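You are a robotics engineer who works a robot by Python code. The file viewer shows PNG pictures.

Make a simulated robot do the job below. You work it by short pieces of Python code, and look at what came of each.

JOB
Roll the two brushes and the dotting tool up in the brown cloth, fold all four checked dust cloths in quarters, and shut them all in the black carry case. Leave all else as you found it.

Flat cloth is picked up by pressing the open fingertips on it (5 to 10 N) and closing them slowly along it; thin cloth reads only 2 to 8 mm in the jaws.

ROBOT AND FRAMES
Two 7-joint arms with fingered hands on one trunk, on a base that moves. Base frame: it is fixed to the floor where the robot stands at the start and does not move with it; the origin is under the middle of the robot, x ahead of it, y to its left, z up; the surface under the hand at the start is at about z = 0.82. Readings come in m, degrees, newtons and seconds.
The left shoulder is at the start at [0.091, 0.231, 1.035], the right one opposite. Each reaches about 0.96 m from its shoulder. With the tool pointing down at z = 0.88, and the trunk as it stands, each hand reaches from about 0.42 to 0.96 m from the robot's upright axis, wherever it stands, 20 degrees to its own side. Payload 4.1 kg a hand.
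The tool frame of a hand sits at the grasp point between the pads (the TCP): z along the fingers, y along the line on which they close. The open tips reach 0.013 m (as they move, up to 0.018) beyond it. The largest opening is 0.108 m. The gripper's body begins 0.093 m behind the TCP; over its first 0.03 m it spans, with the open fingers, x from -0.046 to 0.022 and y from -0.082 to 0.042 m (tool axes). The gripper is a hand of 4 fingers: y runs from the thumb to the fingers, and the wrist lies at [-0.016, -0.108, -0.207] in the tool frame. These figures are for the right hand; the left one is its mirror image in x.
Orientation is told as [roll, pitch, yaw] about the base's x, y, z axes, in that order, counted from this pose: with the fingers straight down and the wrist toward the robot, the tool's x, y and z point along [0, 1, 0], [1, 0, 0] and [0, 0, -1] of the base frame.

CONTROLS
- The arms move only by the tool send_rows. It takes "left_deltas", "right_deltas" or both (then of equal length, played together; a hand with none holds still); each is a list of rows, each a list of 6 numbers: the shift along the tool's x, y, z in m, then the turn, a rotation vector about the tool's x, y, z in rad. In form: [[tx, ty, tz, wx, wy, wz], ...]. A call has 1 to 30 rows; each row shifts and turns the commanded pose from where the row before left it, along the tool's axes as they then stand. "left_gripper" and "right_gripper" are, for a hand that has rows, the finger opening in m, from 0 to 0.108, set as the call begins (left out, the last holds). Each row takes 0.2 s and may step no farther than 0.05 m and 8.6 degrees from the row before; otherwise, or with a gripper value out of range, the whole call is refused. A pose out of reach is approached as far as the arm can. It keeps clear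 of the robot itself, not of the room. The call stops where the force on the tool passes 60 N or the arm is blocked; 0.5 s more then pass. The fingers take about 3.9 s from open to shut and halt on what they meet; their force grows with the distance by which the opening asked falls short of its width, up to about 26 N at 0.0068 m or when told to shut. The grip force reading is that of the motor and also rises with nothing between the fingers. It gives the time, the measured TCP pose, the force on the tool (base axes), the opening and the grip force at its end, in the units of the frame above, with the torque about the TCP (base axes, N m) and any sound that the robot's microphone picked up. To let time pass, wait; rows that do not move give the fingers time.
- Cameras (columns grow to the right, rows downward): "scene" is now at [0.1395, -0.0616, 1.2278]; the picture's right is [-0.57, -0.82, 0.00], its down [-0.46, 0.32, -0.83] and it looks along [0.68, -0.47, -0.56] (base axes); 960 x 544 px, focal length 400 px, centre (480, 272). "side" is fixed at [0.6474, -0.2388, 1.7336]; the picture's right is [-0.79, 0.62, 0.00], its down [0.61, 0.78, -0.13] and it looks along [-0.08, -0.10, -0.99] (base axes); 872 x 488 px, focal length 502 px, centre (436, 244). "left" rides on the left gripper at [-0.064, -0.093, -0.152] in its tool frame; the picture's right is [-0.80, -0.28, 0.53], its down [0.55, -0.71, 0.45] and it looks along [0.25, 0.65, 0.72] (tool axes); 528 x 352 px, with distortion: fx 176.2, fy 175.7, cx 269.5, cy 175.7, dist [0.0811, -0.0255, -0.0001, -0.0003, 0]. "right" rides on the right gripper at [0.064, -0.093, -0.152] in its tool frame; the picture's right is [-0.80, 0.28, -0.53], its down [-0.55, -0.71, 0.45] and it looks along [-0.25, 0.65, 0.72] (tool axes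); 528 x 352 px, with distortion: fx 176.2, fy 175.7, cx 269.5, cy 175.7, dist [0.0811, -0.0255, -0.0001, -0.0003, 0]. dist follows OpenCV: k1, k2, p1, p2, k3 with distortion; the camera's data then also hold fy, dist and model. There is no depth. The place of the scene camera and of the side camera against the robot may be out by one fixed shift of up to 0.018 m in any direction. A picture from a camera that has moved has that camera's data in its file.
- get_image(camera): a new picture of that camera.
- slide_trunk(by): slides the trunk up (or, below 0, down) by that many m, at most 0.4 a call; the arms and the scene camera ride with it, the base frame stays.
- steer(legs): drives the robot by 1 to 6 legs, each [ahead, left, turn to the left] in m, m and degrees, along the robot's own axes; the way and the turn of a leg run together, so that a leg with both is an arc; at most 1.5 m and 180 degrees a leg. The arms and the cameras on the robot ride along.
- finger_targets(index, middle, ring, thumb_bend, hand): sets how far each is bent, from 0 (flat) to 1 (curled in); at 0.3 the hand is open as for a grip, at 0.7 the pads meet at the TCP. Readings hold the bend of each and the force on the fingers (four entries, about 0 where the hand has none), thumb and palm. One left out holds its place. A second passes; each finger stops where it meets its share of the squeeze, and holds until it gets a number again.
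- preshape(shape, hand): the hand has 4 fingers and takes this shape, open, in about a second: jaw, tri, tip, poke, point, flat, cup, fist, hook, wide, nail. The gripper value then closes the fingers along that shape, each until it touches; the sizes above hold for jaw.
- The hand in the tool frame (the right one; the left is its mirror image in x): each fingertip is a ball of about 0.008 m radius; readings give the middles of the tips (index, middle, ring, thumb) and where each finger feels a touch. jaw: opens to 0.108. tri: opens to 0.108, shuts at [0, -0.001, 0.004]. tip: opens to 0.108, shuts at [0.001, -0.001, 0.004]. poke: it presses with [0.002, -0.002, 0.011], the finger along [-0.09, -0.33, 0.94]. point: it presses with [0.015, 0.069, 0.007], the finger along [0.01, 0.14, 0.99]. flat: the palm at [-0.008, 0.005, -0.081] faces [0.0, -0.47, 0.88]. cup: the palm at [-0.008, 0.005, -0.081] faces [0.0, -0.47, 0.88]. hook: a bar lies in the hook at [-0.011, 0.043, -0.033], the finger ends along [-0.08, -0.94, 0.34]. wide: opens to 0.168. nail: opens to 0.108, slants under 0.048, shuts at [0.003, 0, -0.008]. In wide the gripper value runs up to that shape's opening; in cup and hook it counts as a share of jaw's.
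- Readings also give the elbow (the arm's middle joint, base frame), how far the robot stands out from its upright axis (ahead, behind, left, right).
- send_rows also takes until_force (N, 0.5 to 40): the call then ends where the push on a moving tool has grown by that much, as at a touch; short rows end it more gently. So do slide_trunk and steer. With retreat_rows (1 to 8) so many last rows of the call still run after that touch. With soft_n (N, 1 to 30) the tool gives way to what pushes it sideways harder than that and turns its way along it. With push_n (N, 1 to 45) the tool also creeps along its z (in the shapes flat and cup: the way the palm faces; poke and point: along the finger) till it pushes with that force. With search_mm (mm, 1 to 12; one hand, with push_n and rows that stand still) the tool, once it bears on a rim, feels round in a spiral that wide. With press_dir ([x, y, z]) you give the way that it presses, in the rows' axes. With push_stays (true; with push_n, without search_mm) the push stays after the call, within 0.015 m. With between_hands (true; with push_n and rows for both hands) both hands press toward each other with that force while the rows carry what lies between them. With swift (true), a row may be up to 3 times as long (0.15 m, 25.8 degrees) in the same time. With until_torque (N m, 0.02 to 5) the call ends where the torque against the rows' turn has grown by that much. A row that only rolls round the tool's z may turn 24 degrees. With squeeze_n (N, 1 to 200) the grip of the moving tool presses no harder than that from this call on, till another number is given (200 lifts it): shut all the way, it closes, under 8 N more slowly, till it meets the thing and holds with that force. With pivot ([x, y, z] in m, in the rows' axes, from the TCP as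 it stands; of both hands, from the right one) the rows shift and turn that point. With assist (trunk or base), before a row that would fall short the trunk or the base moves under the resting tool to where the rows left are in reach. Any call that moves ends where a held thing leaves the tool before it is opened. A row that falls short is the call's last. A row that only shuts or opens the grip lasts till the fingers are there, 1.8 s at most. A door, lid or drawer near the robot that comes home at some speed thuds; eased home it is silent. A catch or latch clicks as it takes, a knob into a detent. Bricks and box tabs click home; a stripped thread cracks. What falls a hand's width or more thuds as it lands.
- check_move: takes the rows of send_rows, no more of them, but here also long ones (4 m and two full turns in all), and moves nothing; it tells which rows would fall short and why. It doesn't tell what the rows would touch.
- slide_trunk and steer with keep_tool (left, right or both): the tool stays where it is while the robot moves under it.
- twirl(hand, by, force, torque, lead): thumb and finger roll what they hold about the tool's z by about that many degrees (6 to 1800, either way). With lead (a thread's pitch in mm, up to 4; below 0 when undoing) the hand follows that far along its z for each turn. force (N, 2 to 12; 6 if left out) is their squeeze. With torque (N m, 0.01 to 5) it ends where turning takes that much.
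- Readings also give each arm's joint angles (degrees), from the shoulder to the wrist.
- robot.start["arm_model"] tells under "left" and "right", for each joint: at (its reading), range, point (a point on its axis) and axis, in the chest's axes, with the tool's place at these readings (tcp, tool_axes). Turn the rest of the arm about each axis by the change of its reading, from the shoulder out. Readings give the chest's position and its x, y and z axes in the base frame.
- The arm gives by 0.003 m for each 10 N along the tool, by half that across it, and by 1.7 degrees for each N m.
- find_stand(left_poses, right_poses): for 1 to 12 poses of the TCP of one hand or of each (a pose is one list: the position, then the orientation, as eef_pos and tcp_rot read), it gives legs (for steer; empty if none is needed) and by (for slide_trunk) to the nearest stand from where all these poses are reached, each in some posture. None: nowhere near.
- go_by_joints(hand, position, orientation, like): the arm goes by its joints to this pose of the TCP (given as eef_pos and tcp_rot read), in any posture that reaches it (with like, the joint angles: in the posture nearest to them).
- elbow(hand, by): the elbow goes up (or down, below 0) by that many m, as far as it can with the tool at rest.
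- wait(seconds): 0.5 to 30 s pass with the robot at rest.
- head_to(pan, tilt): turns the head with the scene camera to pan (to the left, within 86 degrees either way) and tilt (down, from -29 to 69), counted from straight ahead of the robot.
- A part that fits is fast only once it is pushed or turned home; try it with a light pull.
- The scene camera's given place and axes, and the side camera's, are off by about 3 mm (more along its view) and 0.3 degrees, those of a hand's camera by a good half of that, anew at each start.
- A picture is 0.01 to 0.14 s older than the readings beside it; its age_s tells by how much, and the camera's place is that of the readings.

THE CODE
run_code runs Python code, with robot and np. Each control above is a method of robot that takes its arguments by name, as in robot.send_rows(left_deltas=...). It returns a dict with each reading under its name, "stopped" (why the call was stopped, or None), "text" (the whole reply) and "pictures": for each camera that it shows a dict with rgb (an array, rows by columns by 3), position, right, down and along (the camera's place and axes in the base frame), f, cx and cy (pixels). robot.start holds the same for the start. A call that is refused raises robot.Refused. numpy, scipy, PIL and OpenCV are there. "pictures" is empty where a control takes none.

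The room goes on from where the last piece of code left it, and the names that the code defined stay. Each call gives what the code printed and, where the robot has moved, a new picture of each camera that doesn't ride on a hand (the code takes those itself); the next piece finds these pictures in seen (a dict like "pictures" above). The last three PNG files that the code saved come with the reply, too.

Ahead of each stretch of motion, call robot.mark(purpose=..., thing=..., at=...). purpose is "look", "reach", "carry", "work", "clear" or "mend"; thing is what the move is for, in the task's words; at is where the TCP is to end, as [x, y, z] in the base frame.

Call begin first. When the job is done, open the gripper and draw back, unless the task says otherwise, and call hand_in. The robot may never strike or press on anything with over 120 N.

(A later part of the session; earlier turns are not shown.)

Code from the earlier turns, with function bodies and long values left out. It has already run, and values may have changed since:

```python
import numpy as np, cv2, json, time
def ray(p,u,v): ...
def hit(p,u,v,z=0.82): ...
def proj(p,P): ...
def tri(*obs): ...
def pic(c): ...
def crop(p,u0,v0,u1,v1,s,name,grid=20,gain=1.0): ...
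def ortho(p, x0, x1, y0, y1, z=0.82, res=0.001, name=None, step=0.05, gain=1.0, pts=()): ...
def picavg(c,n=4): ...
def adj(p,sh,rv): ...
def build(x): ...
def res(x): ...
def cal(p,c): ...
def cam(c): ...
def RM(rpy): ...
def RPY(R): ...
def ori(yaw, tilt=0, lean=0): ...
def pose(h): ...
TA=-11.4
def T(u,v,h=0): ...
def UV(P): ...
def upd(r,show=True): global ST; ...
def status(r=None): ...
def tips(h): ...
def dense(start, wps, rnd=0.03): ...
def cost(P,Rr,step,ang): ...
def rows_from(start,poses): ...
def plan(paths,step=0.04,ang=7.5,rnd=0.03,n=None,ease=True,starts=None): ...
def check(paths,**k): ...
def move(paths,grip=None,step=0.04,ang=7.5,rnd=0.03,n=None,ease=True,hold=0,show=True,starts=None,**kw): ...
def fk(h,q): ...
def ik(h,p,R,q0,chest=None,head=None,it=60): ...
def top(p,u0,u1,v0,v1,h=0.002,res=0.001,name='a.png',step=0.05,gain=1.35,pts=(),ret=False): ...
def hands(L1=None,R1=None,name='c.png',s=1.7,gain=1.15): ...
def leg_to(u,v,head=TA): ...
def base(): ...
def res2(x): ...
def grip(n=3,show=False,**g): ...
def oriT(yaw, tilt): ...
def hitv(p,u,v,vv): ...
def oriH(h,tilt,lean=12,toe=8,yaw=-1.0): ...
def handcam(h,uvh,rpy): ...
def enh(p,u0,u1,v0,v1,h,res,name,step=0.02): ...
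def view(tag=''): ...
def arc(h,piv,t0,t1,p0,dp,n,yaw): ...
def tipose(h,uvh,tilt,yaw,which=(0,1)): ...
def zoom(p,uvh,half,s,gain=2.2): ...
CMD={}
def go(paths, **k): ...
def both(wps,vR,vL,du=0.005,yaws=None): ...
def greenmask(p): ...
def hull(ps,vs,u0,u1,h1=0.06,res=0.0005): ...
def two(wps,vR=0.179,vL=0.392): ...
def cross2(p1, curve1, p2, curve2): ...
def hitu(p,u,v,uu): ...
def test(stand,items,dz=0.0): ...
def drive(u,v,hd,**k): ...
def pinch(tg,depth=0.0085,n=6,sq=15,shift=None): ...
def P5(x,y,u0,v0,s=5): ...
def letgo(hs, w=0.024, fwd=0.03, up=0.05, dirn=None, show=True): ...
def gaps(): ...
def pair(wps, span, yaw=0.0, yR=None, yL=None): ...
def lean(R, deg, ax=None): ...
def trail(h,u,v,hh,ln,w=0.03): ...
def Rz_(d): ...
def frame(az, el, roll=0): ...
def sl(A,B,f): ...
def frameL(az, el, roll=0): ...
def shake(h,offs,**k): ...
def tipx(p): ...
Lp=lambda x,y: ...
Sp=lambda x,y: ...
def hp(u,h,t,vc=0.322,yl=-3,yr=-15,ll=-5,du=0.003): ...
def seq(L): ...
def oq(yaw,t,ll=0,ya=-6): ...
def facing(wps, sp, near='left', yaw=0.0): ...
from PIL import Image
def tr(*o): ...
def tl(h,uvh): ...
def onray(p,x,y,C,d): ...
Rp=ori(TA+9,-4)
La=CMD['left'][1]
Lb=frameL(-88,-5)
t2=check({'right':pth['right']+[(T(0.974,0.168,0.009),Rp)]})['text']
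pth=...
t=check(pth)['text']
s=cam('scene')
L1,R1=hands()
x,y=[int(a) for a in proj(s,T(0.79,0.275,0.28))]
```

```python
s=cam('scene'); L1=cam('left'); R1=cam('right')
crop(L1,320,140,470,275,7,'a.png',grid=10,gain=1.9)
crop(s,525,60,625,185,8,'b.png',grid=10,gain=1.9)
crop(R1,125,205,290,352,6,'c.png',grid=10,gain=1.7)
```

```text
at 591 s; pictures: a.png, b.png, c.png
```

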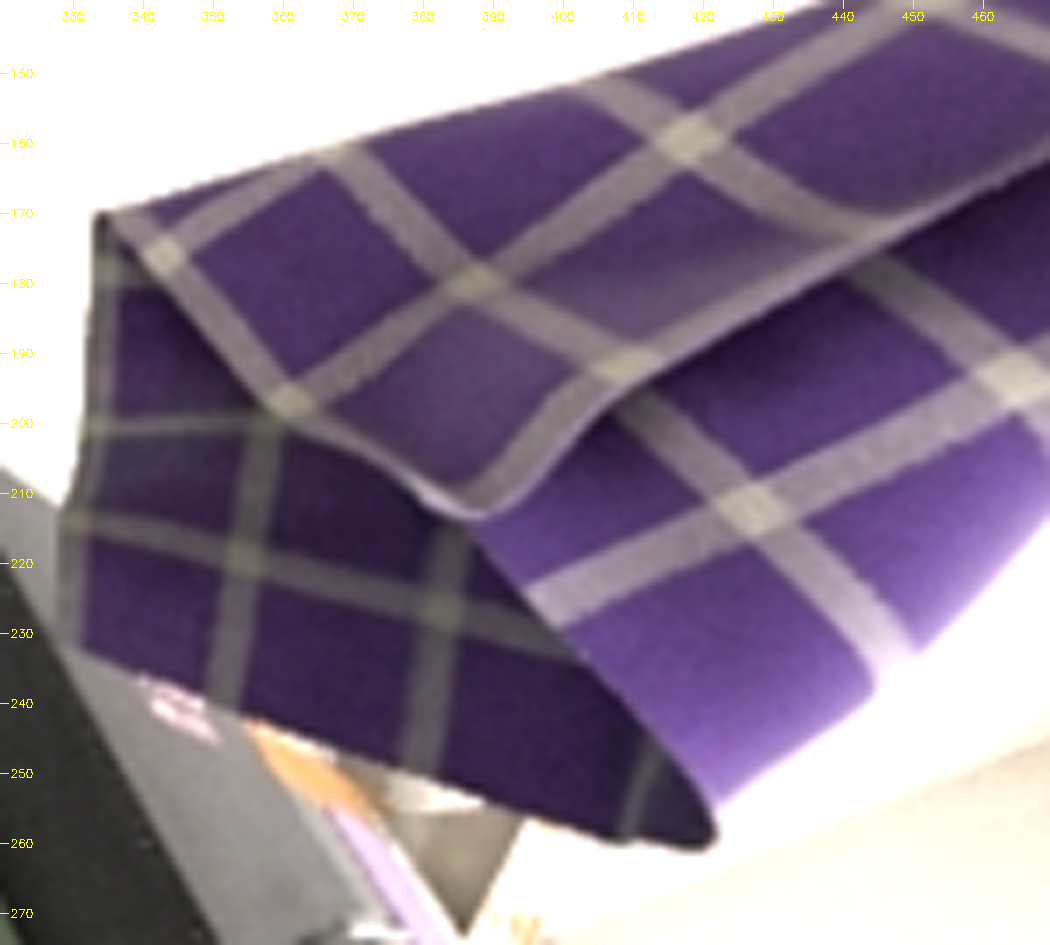

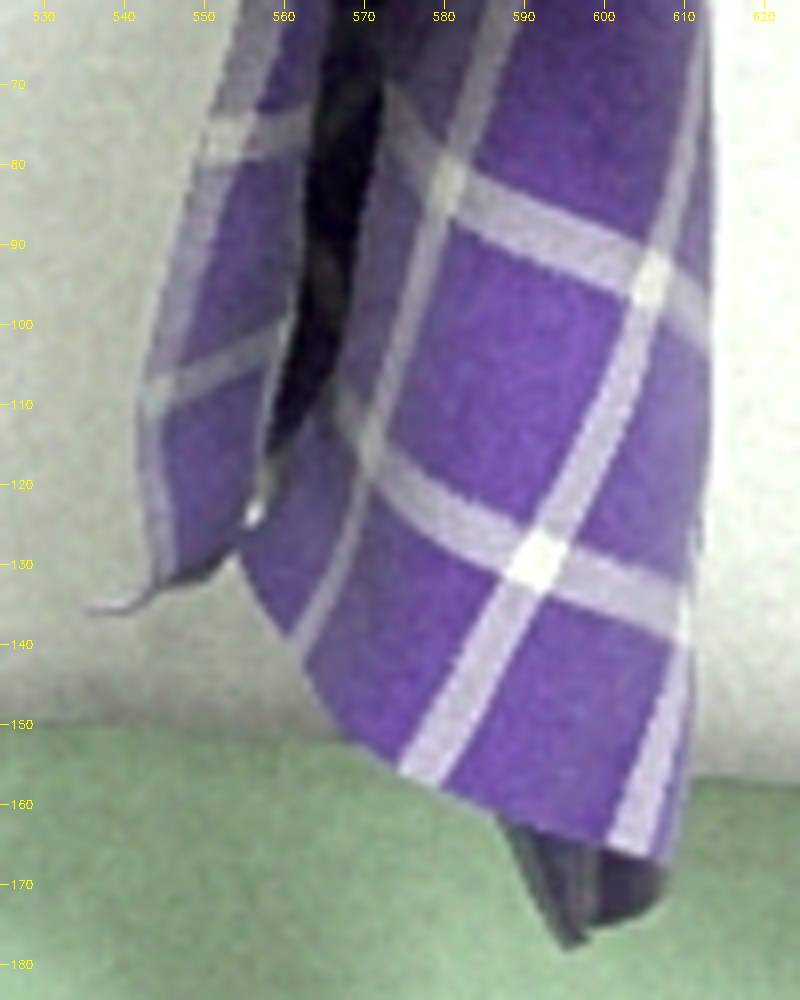

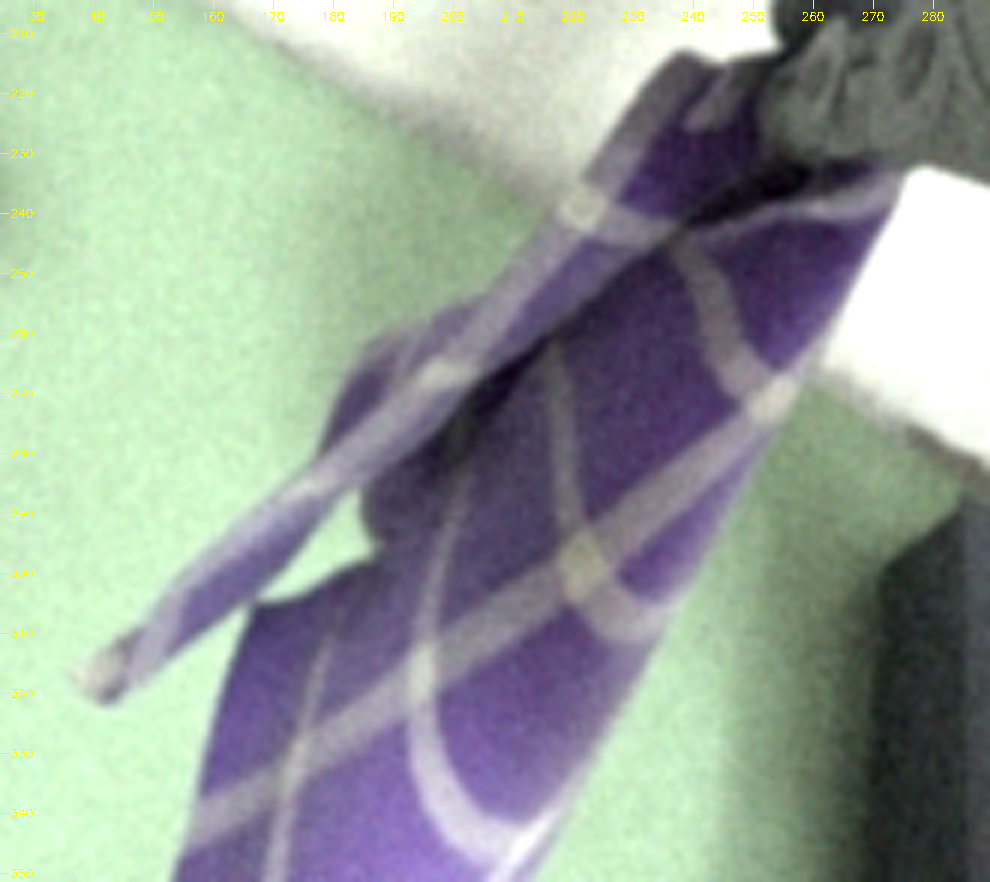

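```python
print('SS tip'); tr((L1,381,211),(s,535.5,136),(R1,137.5,318))
print('SS bend'); tr((L1,388,213),(s,544,133),(R1,144,321))
print('up1'); tr((L1,409,191.5),(s,544,109),(R1,155,303))
print('low1'); tr((L1,360.5,196.5),(s,556.5,123.5))
print('X'); tr((L1,388,179.5),(s,559.5,102))
print('NN'); tr((s,554,129),(R1,166,305))
print('N e2'); tr((L1,397.5,226),(s,577,157),(R1,157,342))
print('N e3'); tr((L1,421,254.5),(s,603.5,166))
print('bottom'); b=tr((L1,328.5,232),(s,596,178))
print('b N1',[q.round(3) for q in onray(L1,351,240.5,b,0.045)]); print('b S1',[q.round(3) for q in onray(L1,329.5,214,b,0.04)])
```

```text
SS tip
[0.76  0.314 0.258] [0.0004 0.0013 0.0012]
SS bend
[0.757 0.304 0.264] [0.0008 0.0005 0.0007]
up1
[0.765 0.308 0.297] [0.0012 0.0003 0.0009]
low1
[0.803 0.284 0.253] [0.0028 0.0028]
X
[0.801 0.286 0.293] [0.0018 0.0018]
NN
[0.786 0.289 0.256] [0.0007 0.0007]
N e2
[0.745 0.264 0.253] [0.0113 0.018  0.0117]
N e3
[0.711 0.219 0.257] [0.0081 0.0081]
bottom
[0.808 0.204 0.159] [0.0004 0.0004]
b N1 [array([0.775, 0.207, 0.189]), array([0.783, 0.175, 0.184])]
b S1 [array([0.829, 0.227, 0.184]), array([0.843, 0.196, 0.178])]
at 591 s; pictures: none, as the robot has not moved
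```

```python
La=CMD['left'][1]; Lb=frameL(-92,15)
pth={'right':[(T(0.755,0.285,0.50),ori(TA+40,-24)),(T(0.715,0.295,0.515),ori(TA+75,-24))],
     'left':[(T(0.775,0.425,0.185),sl(La,Lb,0.5)),(T(0.78,0.40,0.205),Lb)]}
t=check(pth)['text']; print(t[:300].split('\n')[0])
test((0.069,0.3,0.3),[('left',(0.78,0.40,0.205),Lb),('left',(0.78,0.30,0.21),frameL(-95,22)),('right',(0.715,0.295,0.515),ori(TA+75,-24))])
if 'every row' in t:
    robot.mark(purpose='work',thing='purple checked dust cloth',at=list(T(0.715,0.295,0.515)))
    go(pth,ang=4,step=0.015)
    upd(robot.wait(seconds=2.5),show=False)
    s=cam('scene'); L1,R1=hands()
    x,y=[int(a) for a in proj(s,T(0.76,0.29,0.28))]
    crop(s,x-80,max(0,y-110),x+80,y+90,5,'a.png',gain=1.9)
```

```text
11 rows: every row is in reach
left fingertips at the last pose, as now bent (base frame): [[0.872, 0.229, 1.036], [0.871, 0.225, 1.017], [0.871, 0.224, 0.999], [0.813, 0.242, 1.023]]
right fingertips at the last pose, as now bent (base frame): [[0.754, 0.153, 1.332], [0.769, 0.148, 1.332], [0.783, 0.136, 1.335], [0.755, 0.139, 1.325]]
every row is in reach
   l (0.78, 0.4, 0.205) [50, 53, -71, 95, 66, 29, 101] err 0.000 margin 48 elbow [0.41 0.79 0.24]
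   l (0.78, 0.3, 0.21) [49, 39, -66, 91, 67, 27, 98] err 0.000 margin 52 elbow [0.44 0.72 0.19]
   r (0.715, 0.295, 0.515) [85, 45, -30, 94, 103, -71, -3] err 0.000 margin 44 elbow [ 0.51 -0.09  0.44]
t 596.3 stopped: None
  l uvh [0.7767 0.4006 0.2081] rpy [-104.5, -0.2, -13.1] F [4.0, 4.4, -2.2] w 0.0428 g 0.1 ff [0.0, 0.1, 0.0, 0.1, 0.0, 0.0]
  r uvh [0.7149 0.2951 0.5139] rpy [-0.2, -23.8, 63.8] F [4.7, -0.1, -3.5] w 0.0 g 15.3 ff [0.0, 0.0, 0.1, 0.0, 0.0, 0.1]
  > left joints allow a turn about the tool's z of: [90.0, -50.0]
  > right joints allow a turn about the tool's z of: [190.0, -70.0]
at 599 s; pictures: scene, side, c.png, a.png
```

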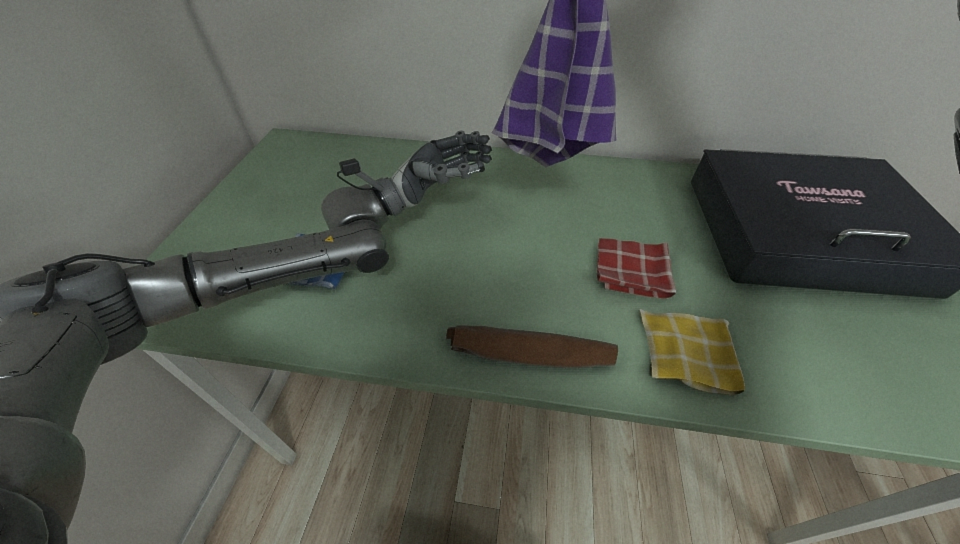

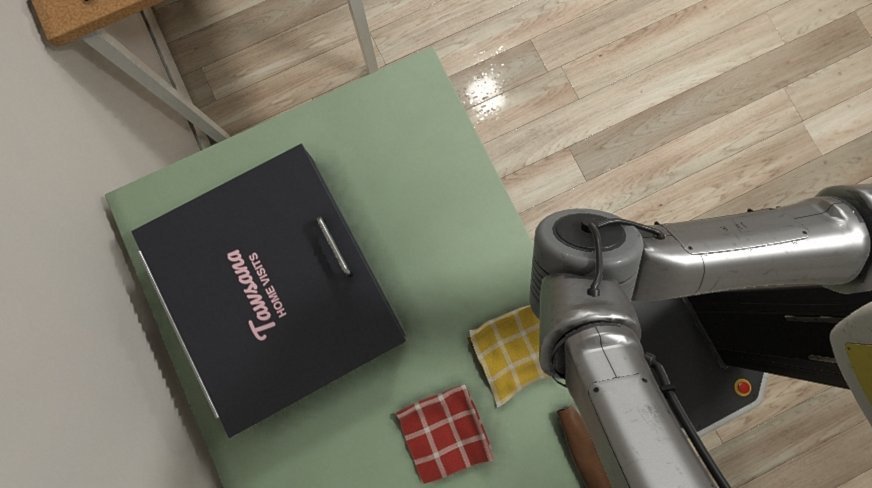

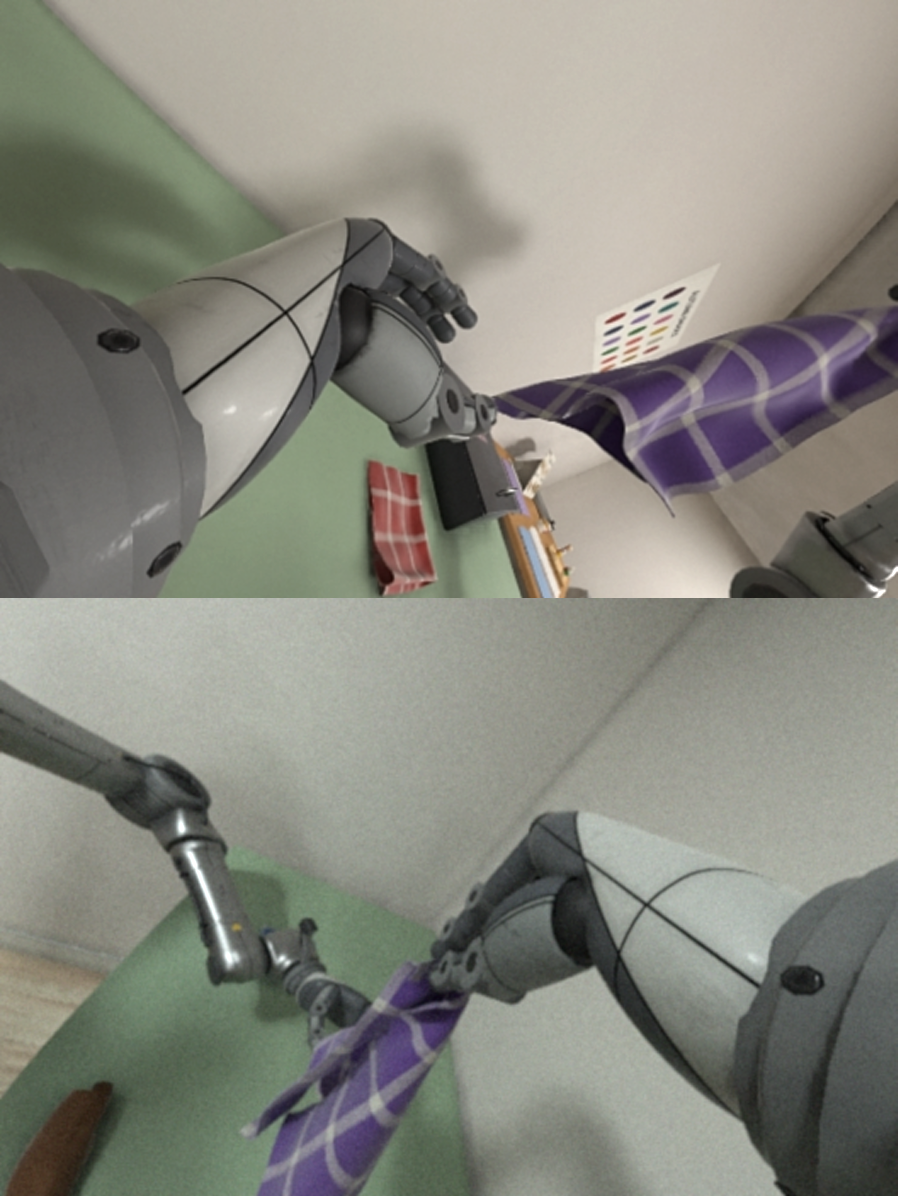

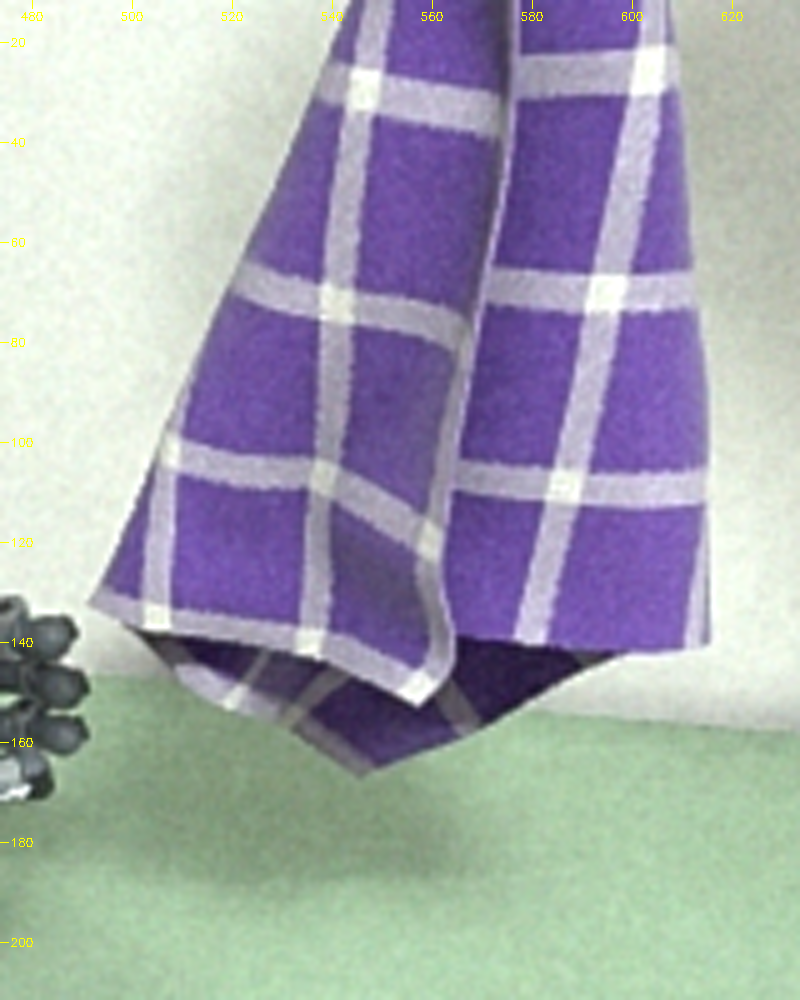

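```python
s=cam('scene'); L1=cam('left')
crop(L1,275,205,405,310,8,'a.png',grid=10,gain=1.7)
crop(s,485,120,605,180,9,'b.png',grid=10,gain=2.2)
for q in ((0.788,0.288,0.189),): print(proj(L1,T(*q)),proj(s,T(*q)))
```

```text
[280.2569 238.3197] [548.3496 165.922 ]
at 599 s; pictures: a.png, b.png
```

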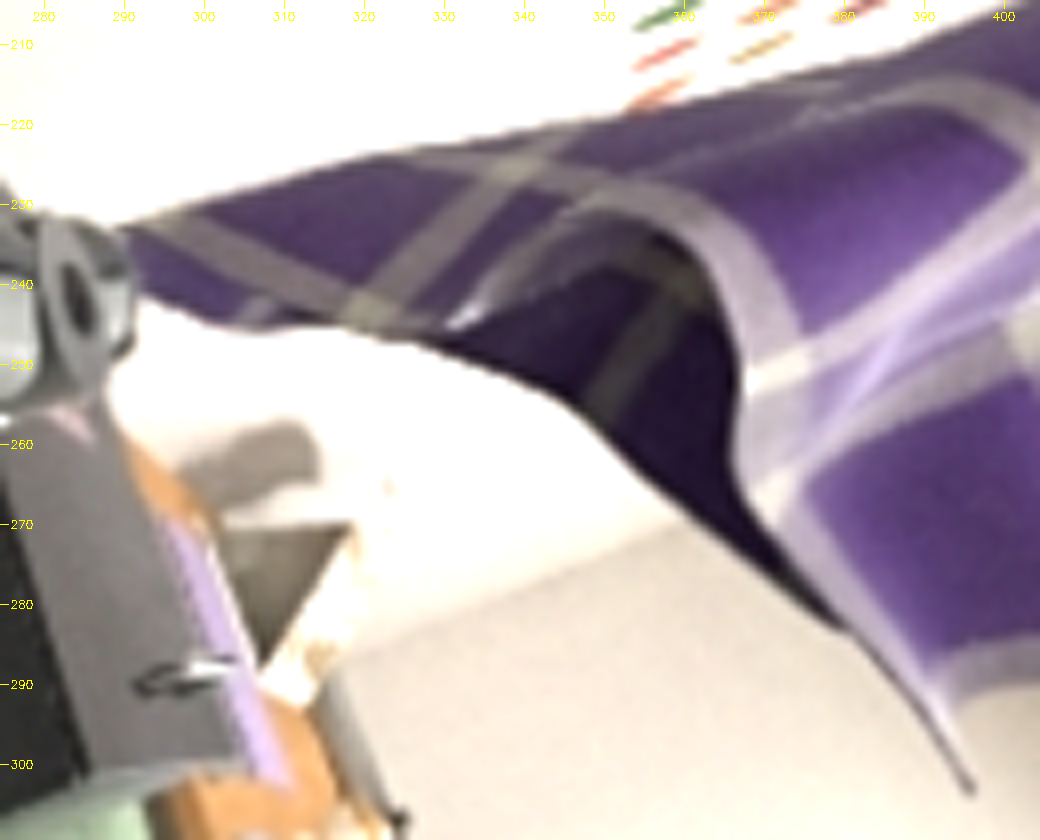

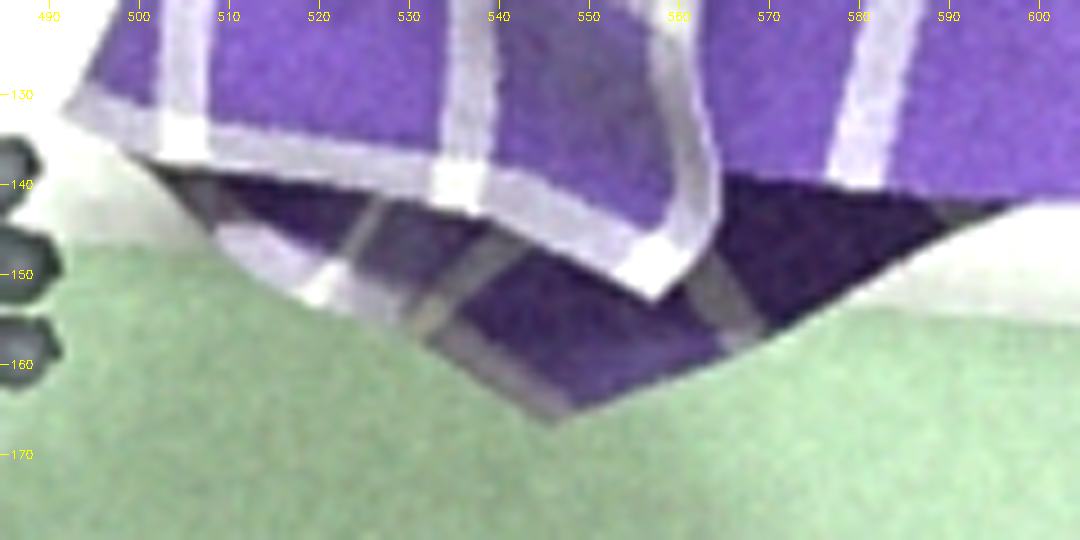

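```python
print('S1'); a=tr((L1,321,243),(s,531.5,156))
print('S2'); tr((L1,332,244.5),(s,520,152))
print('N1'); b=tr((L1,306,244.5),(s,568,158))
print('corner',[q.round(3) for q in onray(s,546,167,a,0.041)],[q.round(3) for q in onray(s,546,167,b,0.0445)])
print('S3',tr((L1,353,231),(s,506,142)))
print('fold',tr((L1,367,252),(s,492,132)))
```

```text
S1
[0.748 0.318 0.237] [0.0056 0.0056]
S2
[0.738 0.336 0.248] [0.0049 0.0049]
N1
[0.771 0.261 0.22 ] [0.0019 0.0019]
corner [array([0.714, 0.295, 0.236]), array([0.758, 0.293, 0.207])] [array([0.741, 0.294, 0.218]), array([0.783, 0.292, 0.19 ])]
[0.735 0.359 0.268] [0.0088 0.0088]
S3 [0.7347 0.3587 0.2682]
[0.718 0.374 0.277] [0.0046 0.0046]
fold [0.7177 0.3744 0.277 ]
at 599 s; pictures: none, as the robot has not moved
```

```python
print('S1'); a=tr((L1,297,232),(s,531.5,156))
print('S2'); tr((L1,321,243),(s,520,152))
print('S3'); tr((L1,353,231),(s,506,142)); tr((L1,332,244.5),(s,508,145))
print('X11'); tr((L1,322,225),(s,552,138)) 
print('corner',[q.round(3) for q in onray(s,546,167,a,0.041)])
print(proj(L1,T(0.775,0.316,0.214)),proj(s,T(0.775,0.316,0.214)))
```

```text
S1
[0.774 0.318 0.217] [0.0027 0.0027]
S2
[0.745 0.336 0.24 ] [0.002 0.002]
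S3
[0.735 0.359 0.268] [0.0088 0.0088]
[0.737 0.353 0.251] [0.001 0.001]
X11
[0.777 0.291 0.252] [0.0054 0.0054]
corner [array([0.741, 0.294, 0.218]), array([0.787, 0.292, 0.188])]
[294.3391 234.4671] [532.4238 155.661 ]
at 599 s; pictures: none, as the robot has not moved
```

```python
Lc=frameL(-92,25)
pth={'left':[(T(0.779,0.355,0.198),Lc),(T(0.779,0.32,0.204),Lc),(T(0.778,0.294,0.213),Lc)]}
print(check(pth)['text'][:40])
robot.mark(purpose='reach',thing='purple checked dust cloth',at=list(T(0.778,0.294,0.213)))
go(pth,step=0.014,ang=4,rnd=0.02)
s=cam('scene'); L1=cam('left')
crop(L1,220,150,380,290,6,'a.png',grid=10,gain=1.6)
crop(s,485,120,605,195,9,'b.png',grid=10,gain=2.2)
```

```text
5 rows: every row is in reach
left fingertips at the last pose, as now bent (base frame): [[0.85, 0.127, 1.044], [0.848, 0.12, 1.027], [0.847, 0.116, 1.009], [0.79, 0.138, 1.033]]
every row is in reach
left fingertips at
t 601.3 stopped: None
  l uvh [0.7759 0.2936 0.2157] rpy [-114.7, -0.1, -13.4] F [3.8, 6.6, -2.1] w 0.0428 g 0.1 ff [0.1, 0.0, 0.0, 0.0, 0.1, 0.0]
  r uvh [0.7148 0.2947 0.5138] rpy [-0.2, -23.9, 63.7] F [3.1, -1.7, -2.1] w 0.0 g 15.1 ff [0.0, 0.1, 0.0, 0.1, 0.1, 0.0]
  > left joints allow a turn about the tool's z of: [80.0, -60.0]
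at 601 s; pictures: scene, side, a.png, b.png
```

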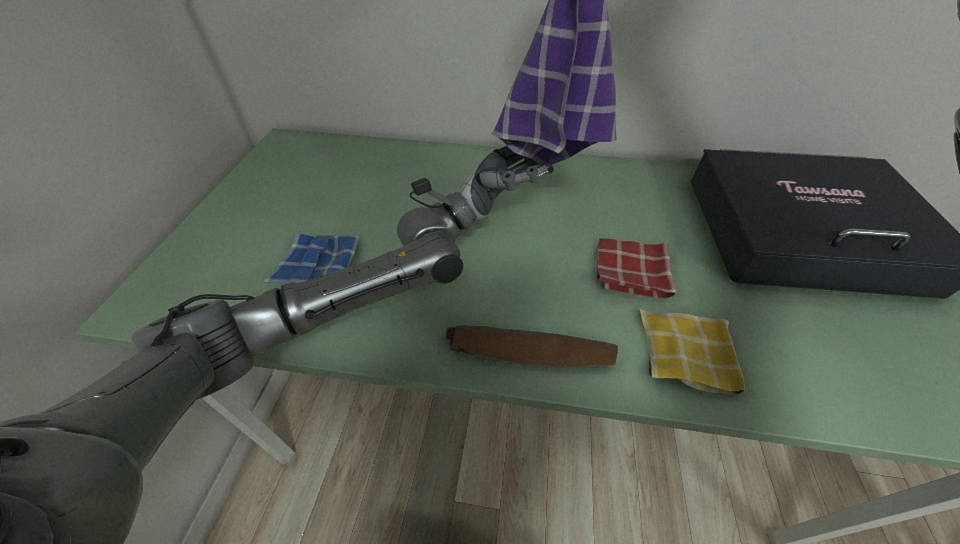

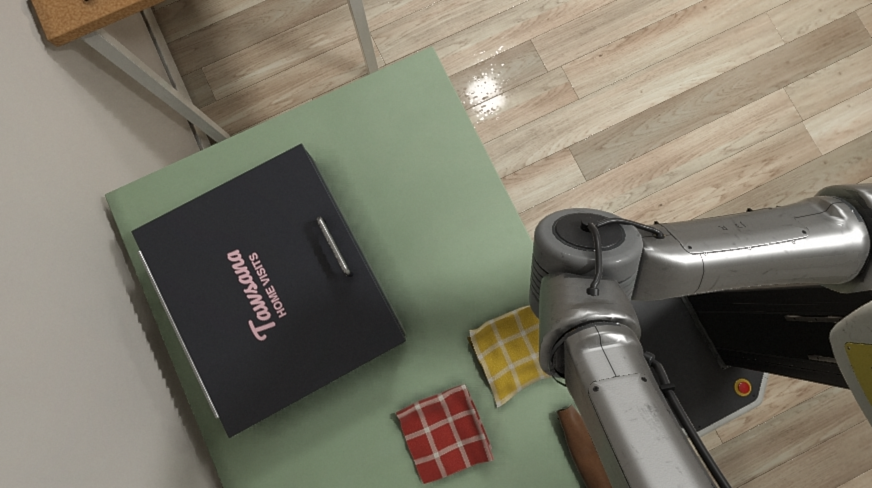

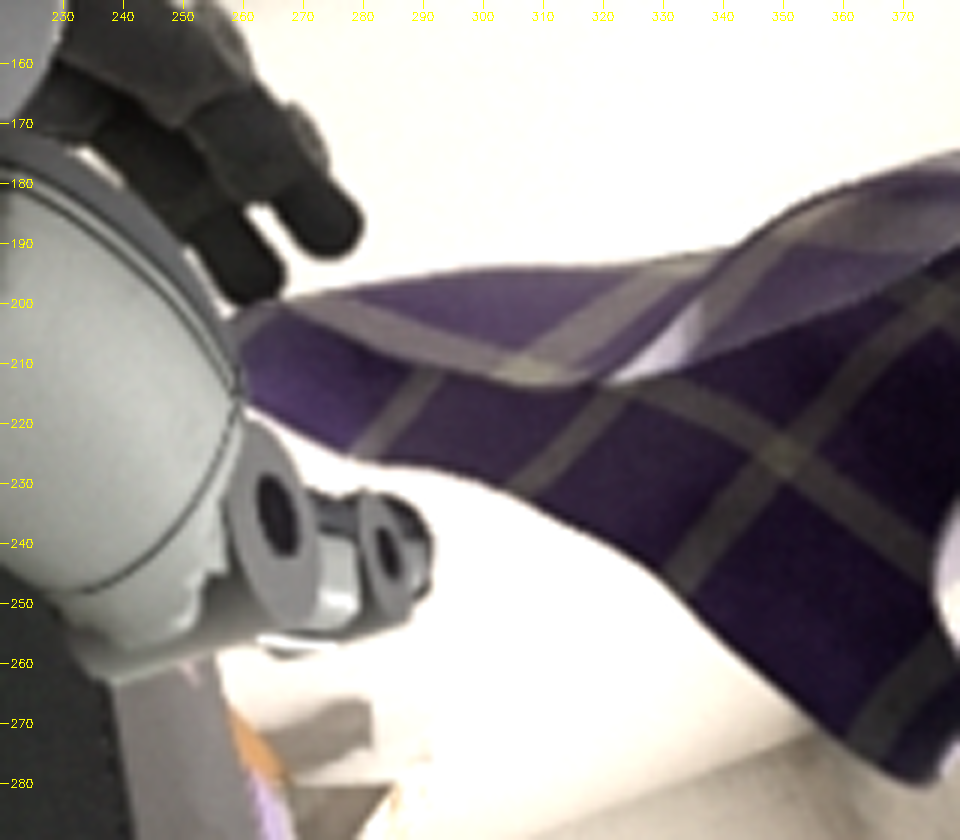

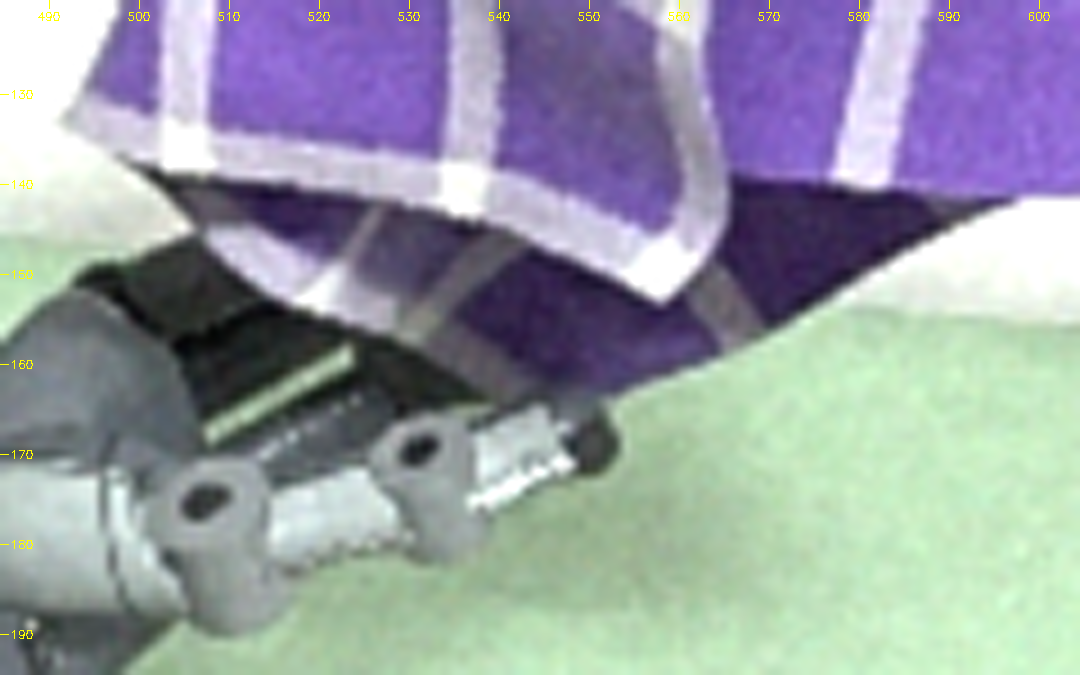

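```python
a=tr((L1,272,201),(s,531,156)); qa=tl('left',a)
b=tr((L1,281,225.5),(s,567.5,158)); qb=tl('left',b)
q=(qa+qb)/2; print(q)
p,R=CMD['left']
d=np.clip(q-np.array([0.001,0,0.003]),-0.006,0.006); print(d)
if np.abs(q).max()<0.012:
    go({'left':[(p+R@d,R)]},n=9,ease=False,grip={'left':0.0},squeeze_n=15,show=False); gaps()
s=cam('scene'); L1=cam('left')
crop(L1,220,150,380,290,6,'a.png',grid=10,gain=1.6)
crop(s,485,120,605,195,9,'b.png',grid=10,gain=2.2)
```

```text
[0.772 0.318 0.217] [0.0016 0.0016]
    tool [-0.011 -0.005 -0.022]
[0.77  0.261 0.22 ] [0.0017 0.0017]
    tool [ 0.01  -0.005  0.031]
[-0.0007 -0.0047  0.0046]
[-0.0017 -0.0047  0.0016]
gaps {'left': (0.0102, 15.5), 'right': (0.0154, 14.9)}
at 606 s; pictures: scene, side, a.png, b.png
```

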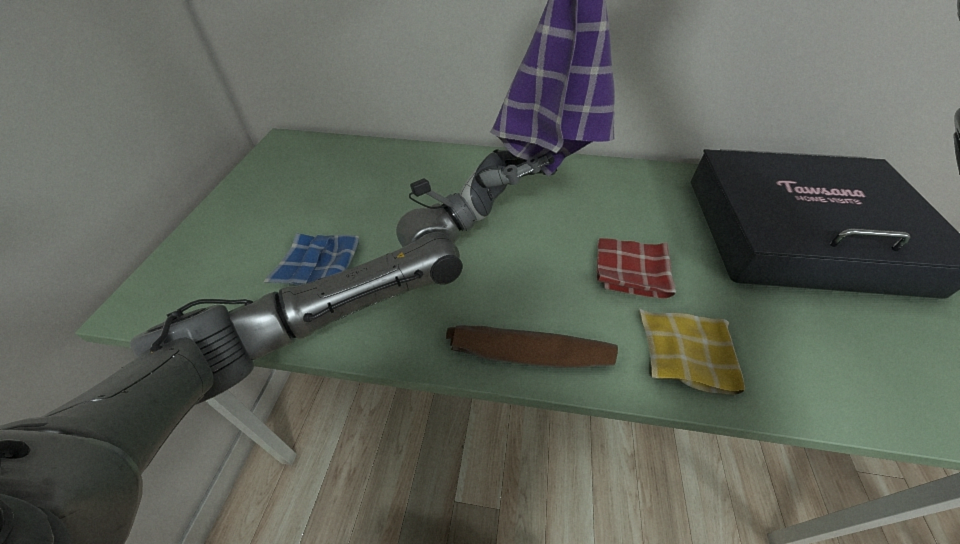

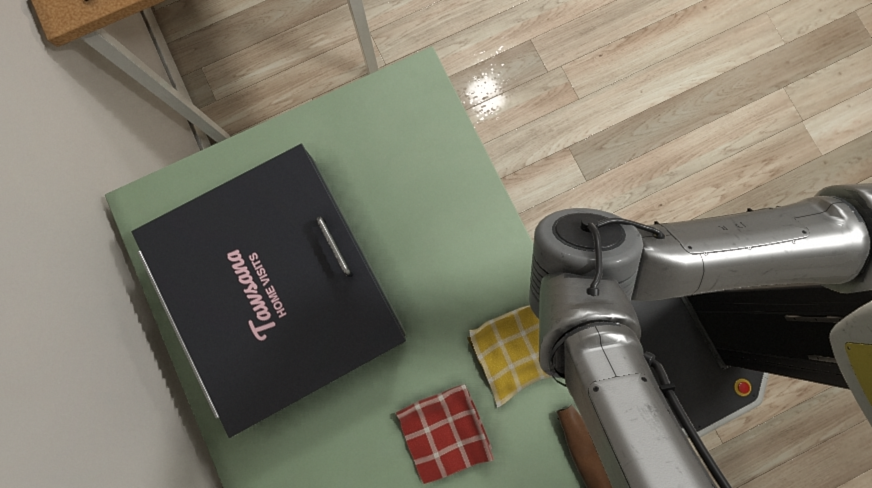

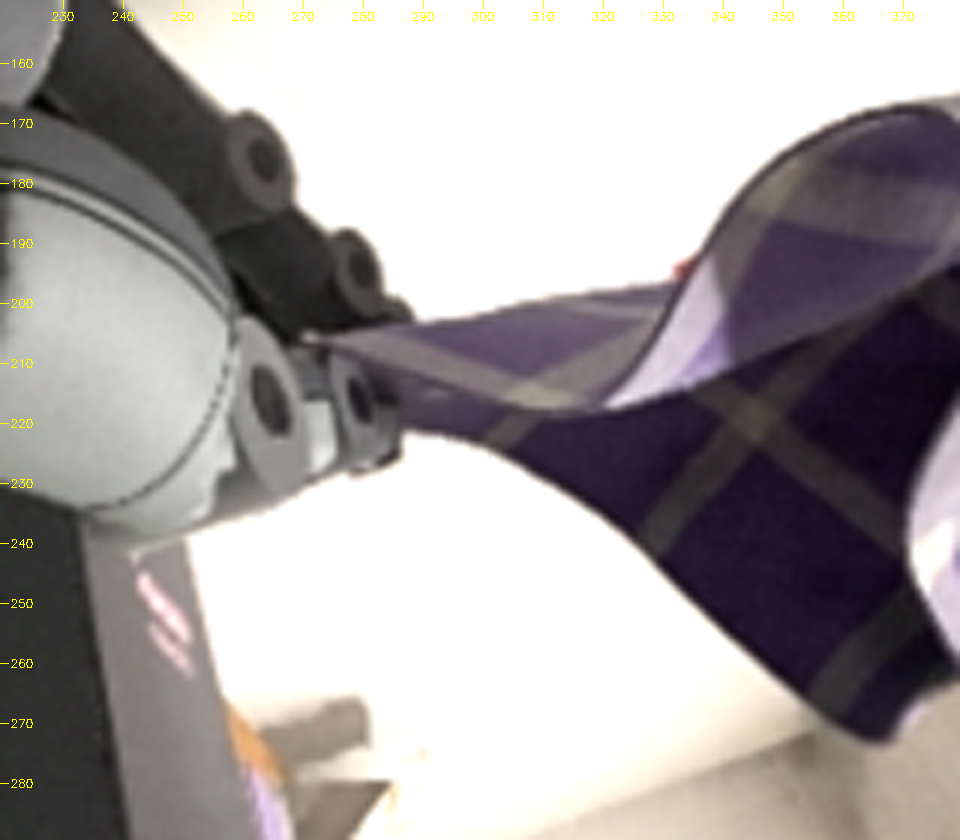

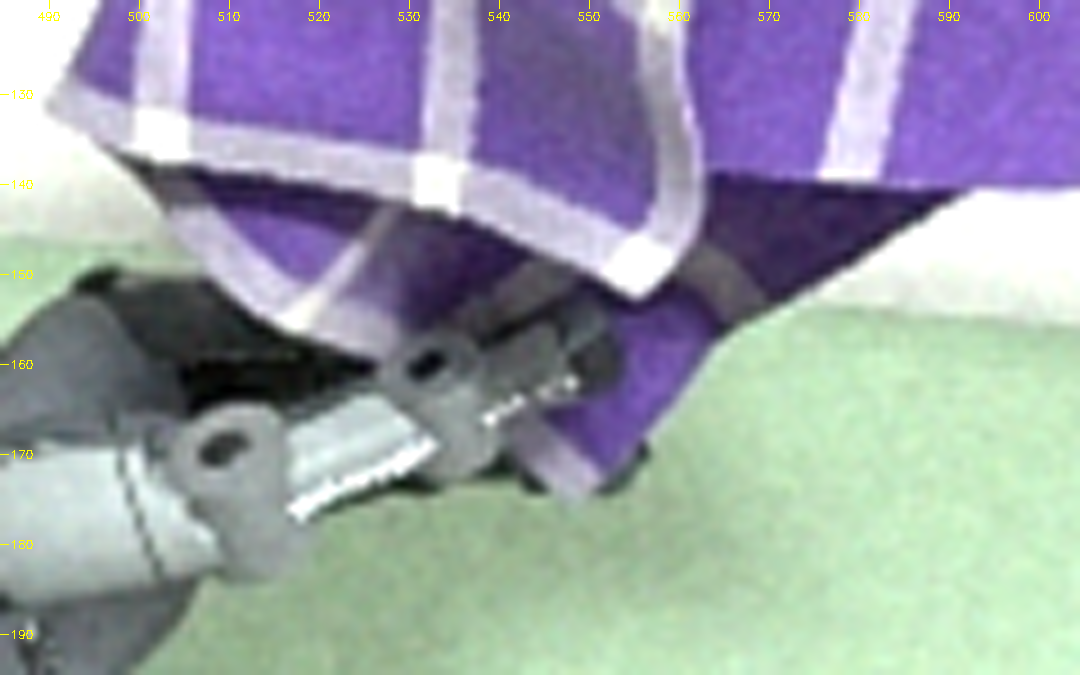

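```python
La=CMD['left'][1]; Lb=ori(TA+5,-3,10); Ra=CMD['right'][1]; Rb=frame(88,-12)
pth={'left':[(T(0.775,0.36,0.255),sl(La,Lb,0.3)),(T(0.775,0.42,0.335),sl(La,Lb,0.6)),(T(0.775,0.43,0.395),sl(La,Lb,0.85)),(T(0.775,0.41,0.415),Lb)],
     'right':[(T(0.73,0.215,0.47),sl(Ra,Rb,0.25)),(T(0.75,0.16,0.37),sl(Ra,Rb,0.55)),(T(0.765,0.18,0.265),sl(Ra,Rb,0.85)),(T(0.77,0.255,0.18),Rb)]}
for a,b in zip(pth['left'],pth['right']): print(np.linalg.norm(a[0]-b[0]).round(3))
t=check(pth)['text']; print(t[:200].split('\n')[0])
test((0.069,0.3,0.3),[('left',(0.775,0.41,0.415),Lb),('right',(0.77,0.255,0.18),Rb)])
if 'every row' in t:
    robot.mark(purpose='work',thing='purple checked dust cloth',at=list(T(0.775,0.41,0.415)))
    go(pth,step=0.03,ang=7,rnd=0.06,show=False); gaps()
    go({'right':[(T(0.77,0.26,0.178),Rb)]},n=4,ease=False,grip={'right':0.045},show=False)
    go({'right':[(T(0.77,0.215,0.178),Rb)]},step=0.02)
    upd(robot.wait(seconds=3.0),show=False)
    s=cam('scene'); L1,R1=hands()
    x,y=[int(a) for a in proj(s,T(0.78,0.40,0.22))]
    crop(s,x-80,max(0,y-120),x+80,y+100,5,'a.png',gain=1.9)
```

```text
0.263
0.264
0.282
0.282
18 rows: every row is in reach
left fingertips at the last pose, as now bent (base frame): [[0.841, 0.24, 1.23], [0.843, 0.26, 1.234], [0.843, 0.277, 1.241], [0.831, 0.25, 1.231]]
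right fingertips at the last pose, as now bent (base frame): [[0.807, 0.105, 1.006], [0.808, 0.102, 0.99], [0.803, 0.095, 0.974], [0.793, 0.108, 0.999]]
every row is in reach
   l (0.775, 0.41, 0.415) [116, 50, -90, 100, 79, -83, 76] err 0.000 margin 32 elbow [0.47 0.66 0.59]
   r (0.77, 0.255, 0.18) [29, 29, -23, 107, 57, -38, 70] err 0.000 margin 37 elbow [ 0.37 -0.09  0.09]
gaps {'left': (0.0099, 14.7), 'right': (0.0148, 15.1)}
t 618.9 stopped: None
  l uvh [0.7717 0.4083 0.4183] rpy [10.6, -3.2, -6.2] F [-2.4, -2.4, 0.3] w 0.0 g 15.5 ff [0.0, 0.0, 0.0, 0.0, 0.0, 0.1]
  r uvh [0.7698 0.215  0.1769] rpy [77.8, -0.1, -13.4] F [-0.4, 2.1, -5.4] w 0.0446 g 0.1 ff [0.0, 0.1, 0.1, 0.0, 0.0, 0.0]
  > right joints allow a turn about the tool's z of: [170.0, -20.0]
at 622 s; pictures: scene, side, c.png, a.png
```

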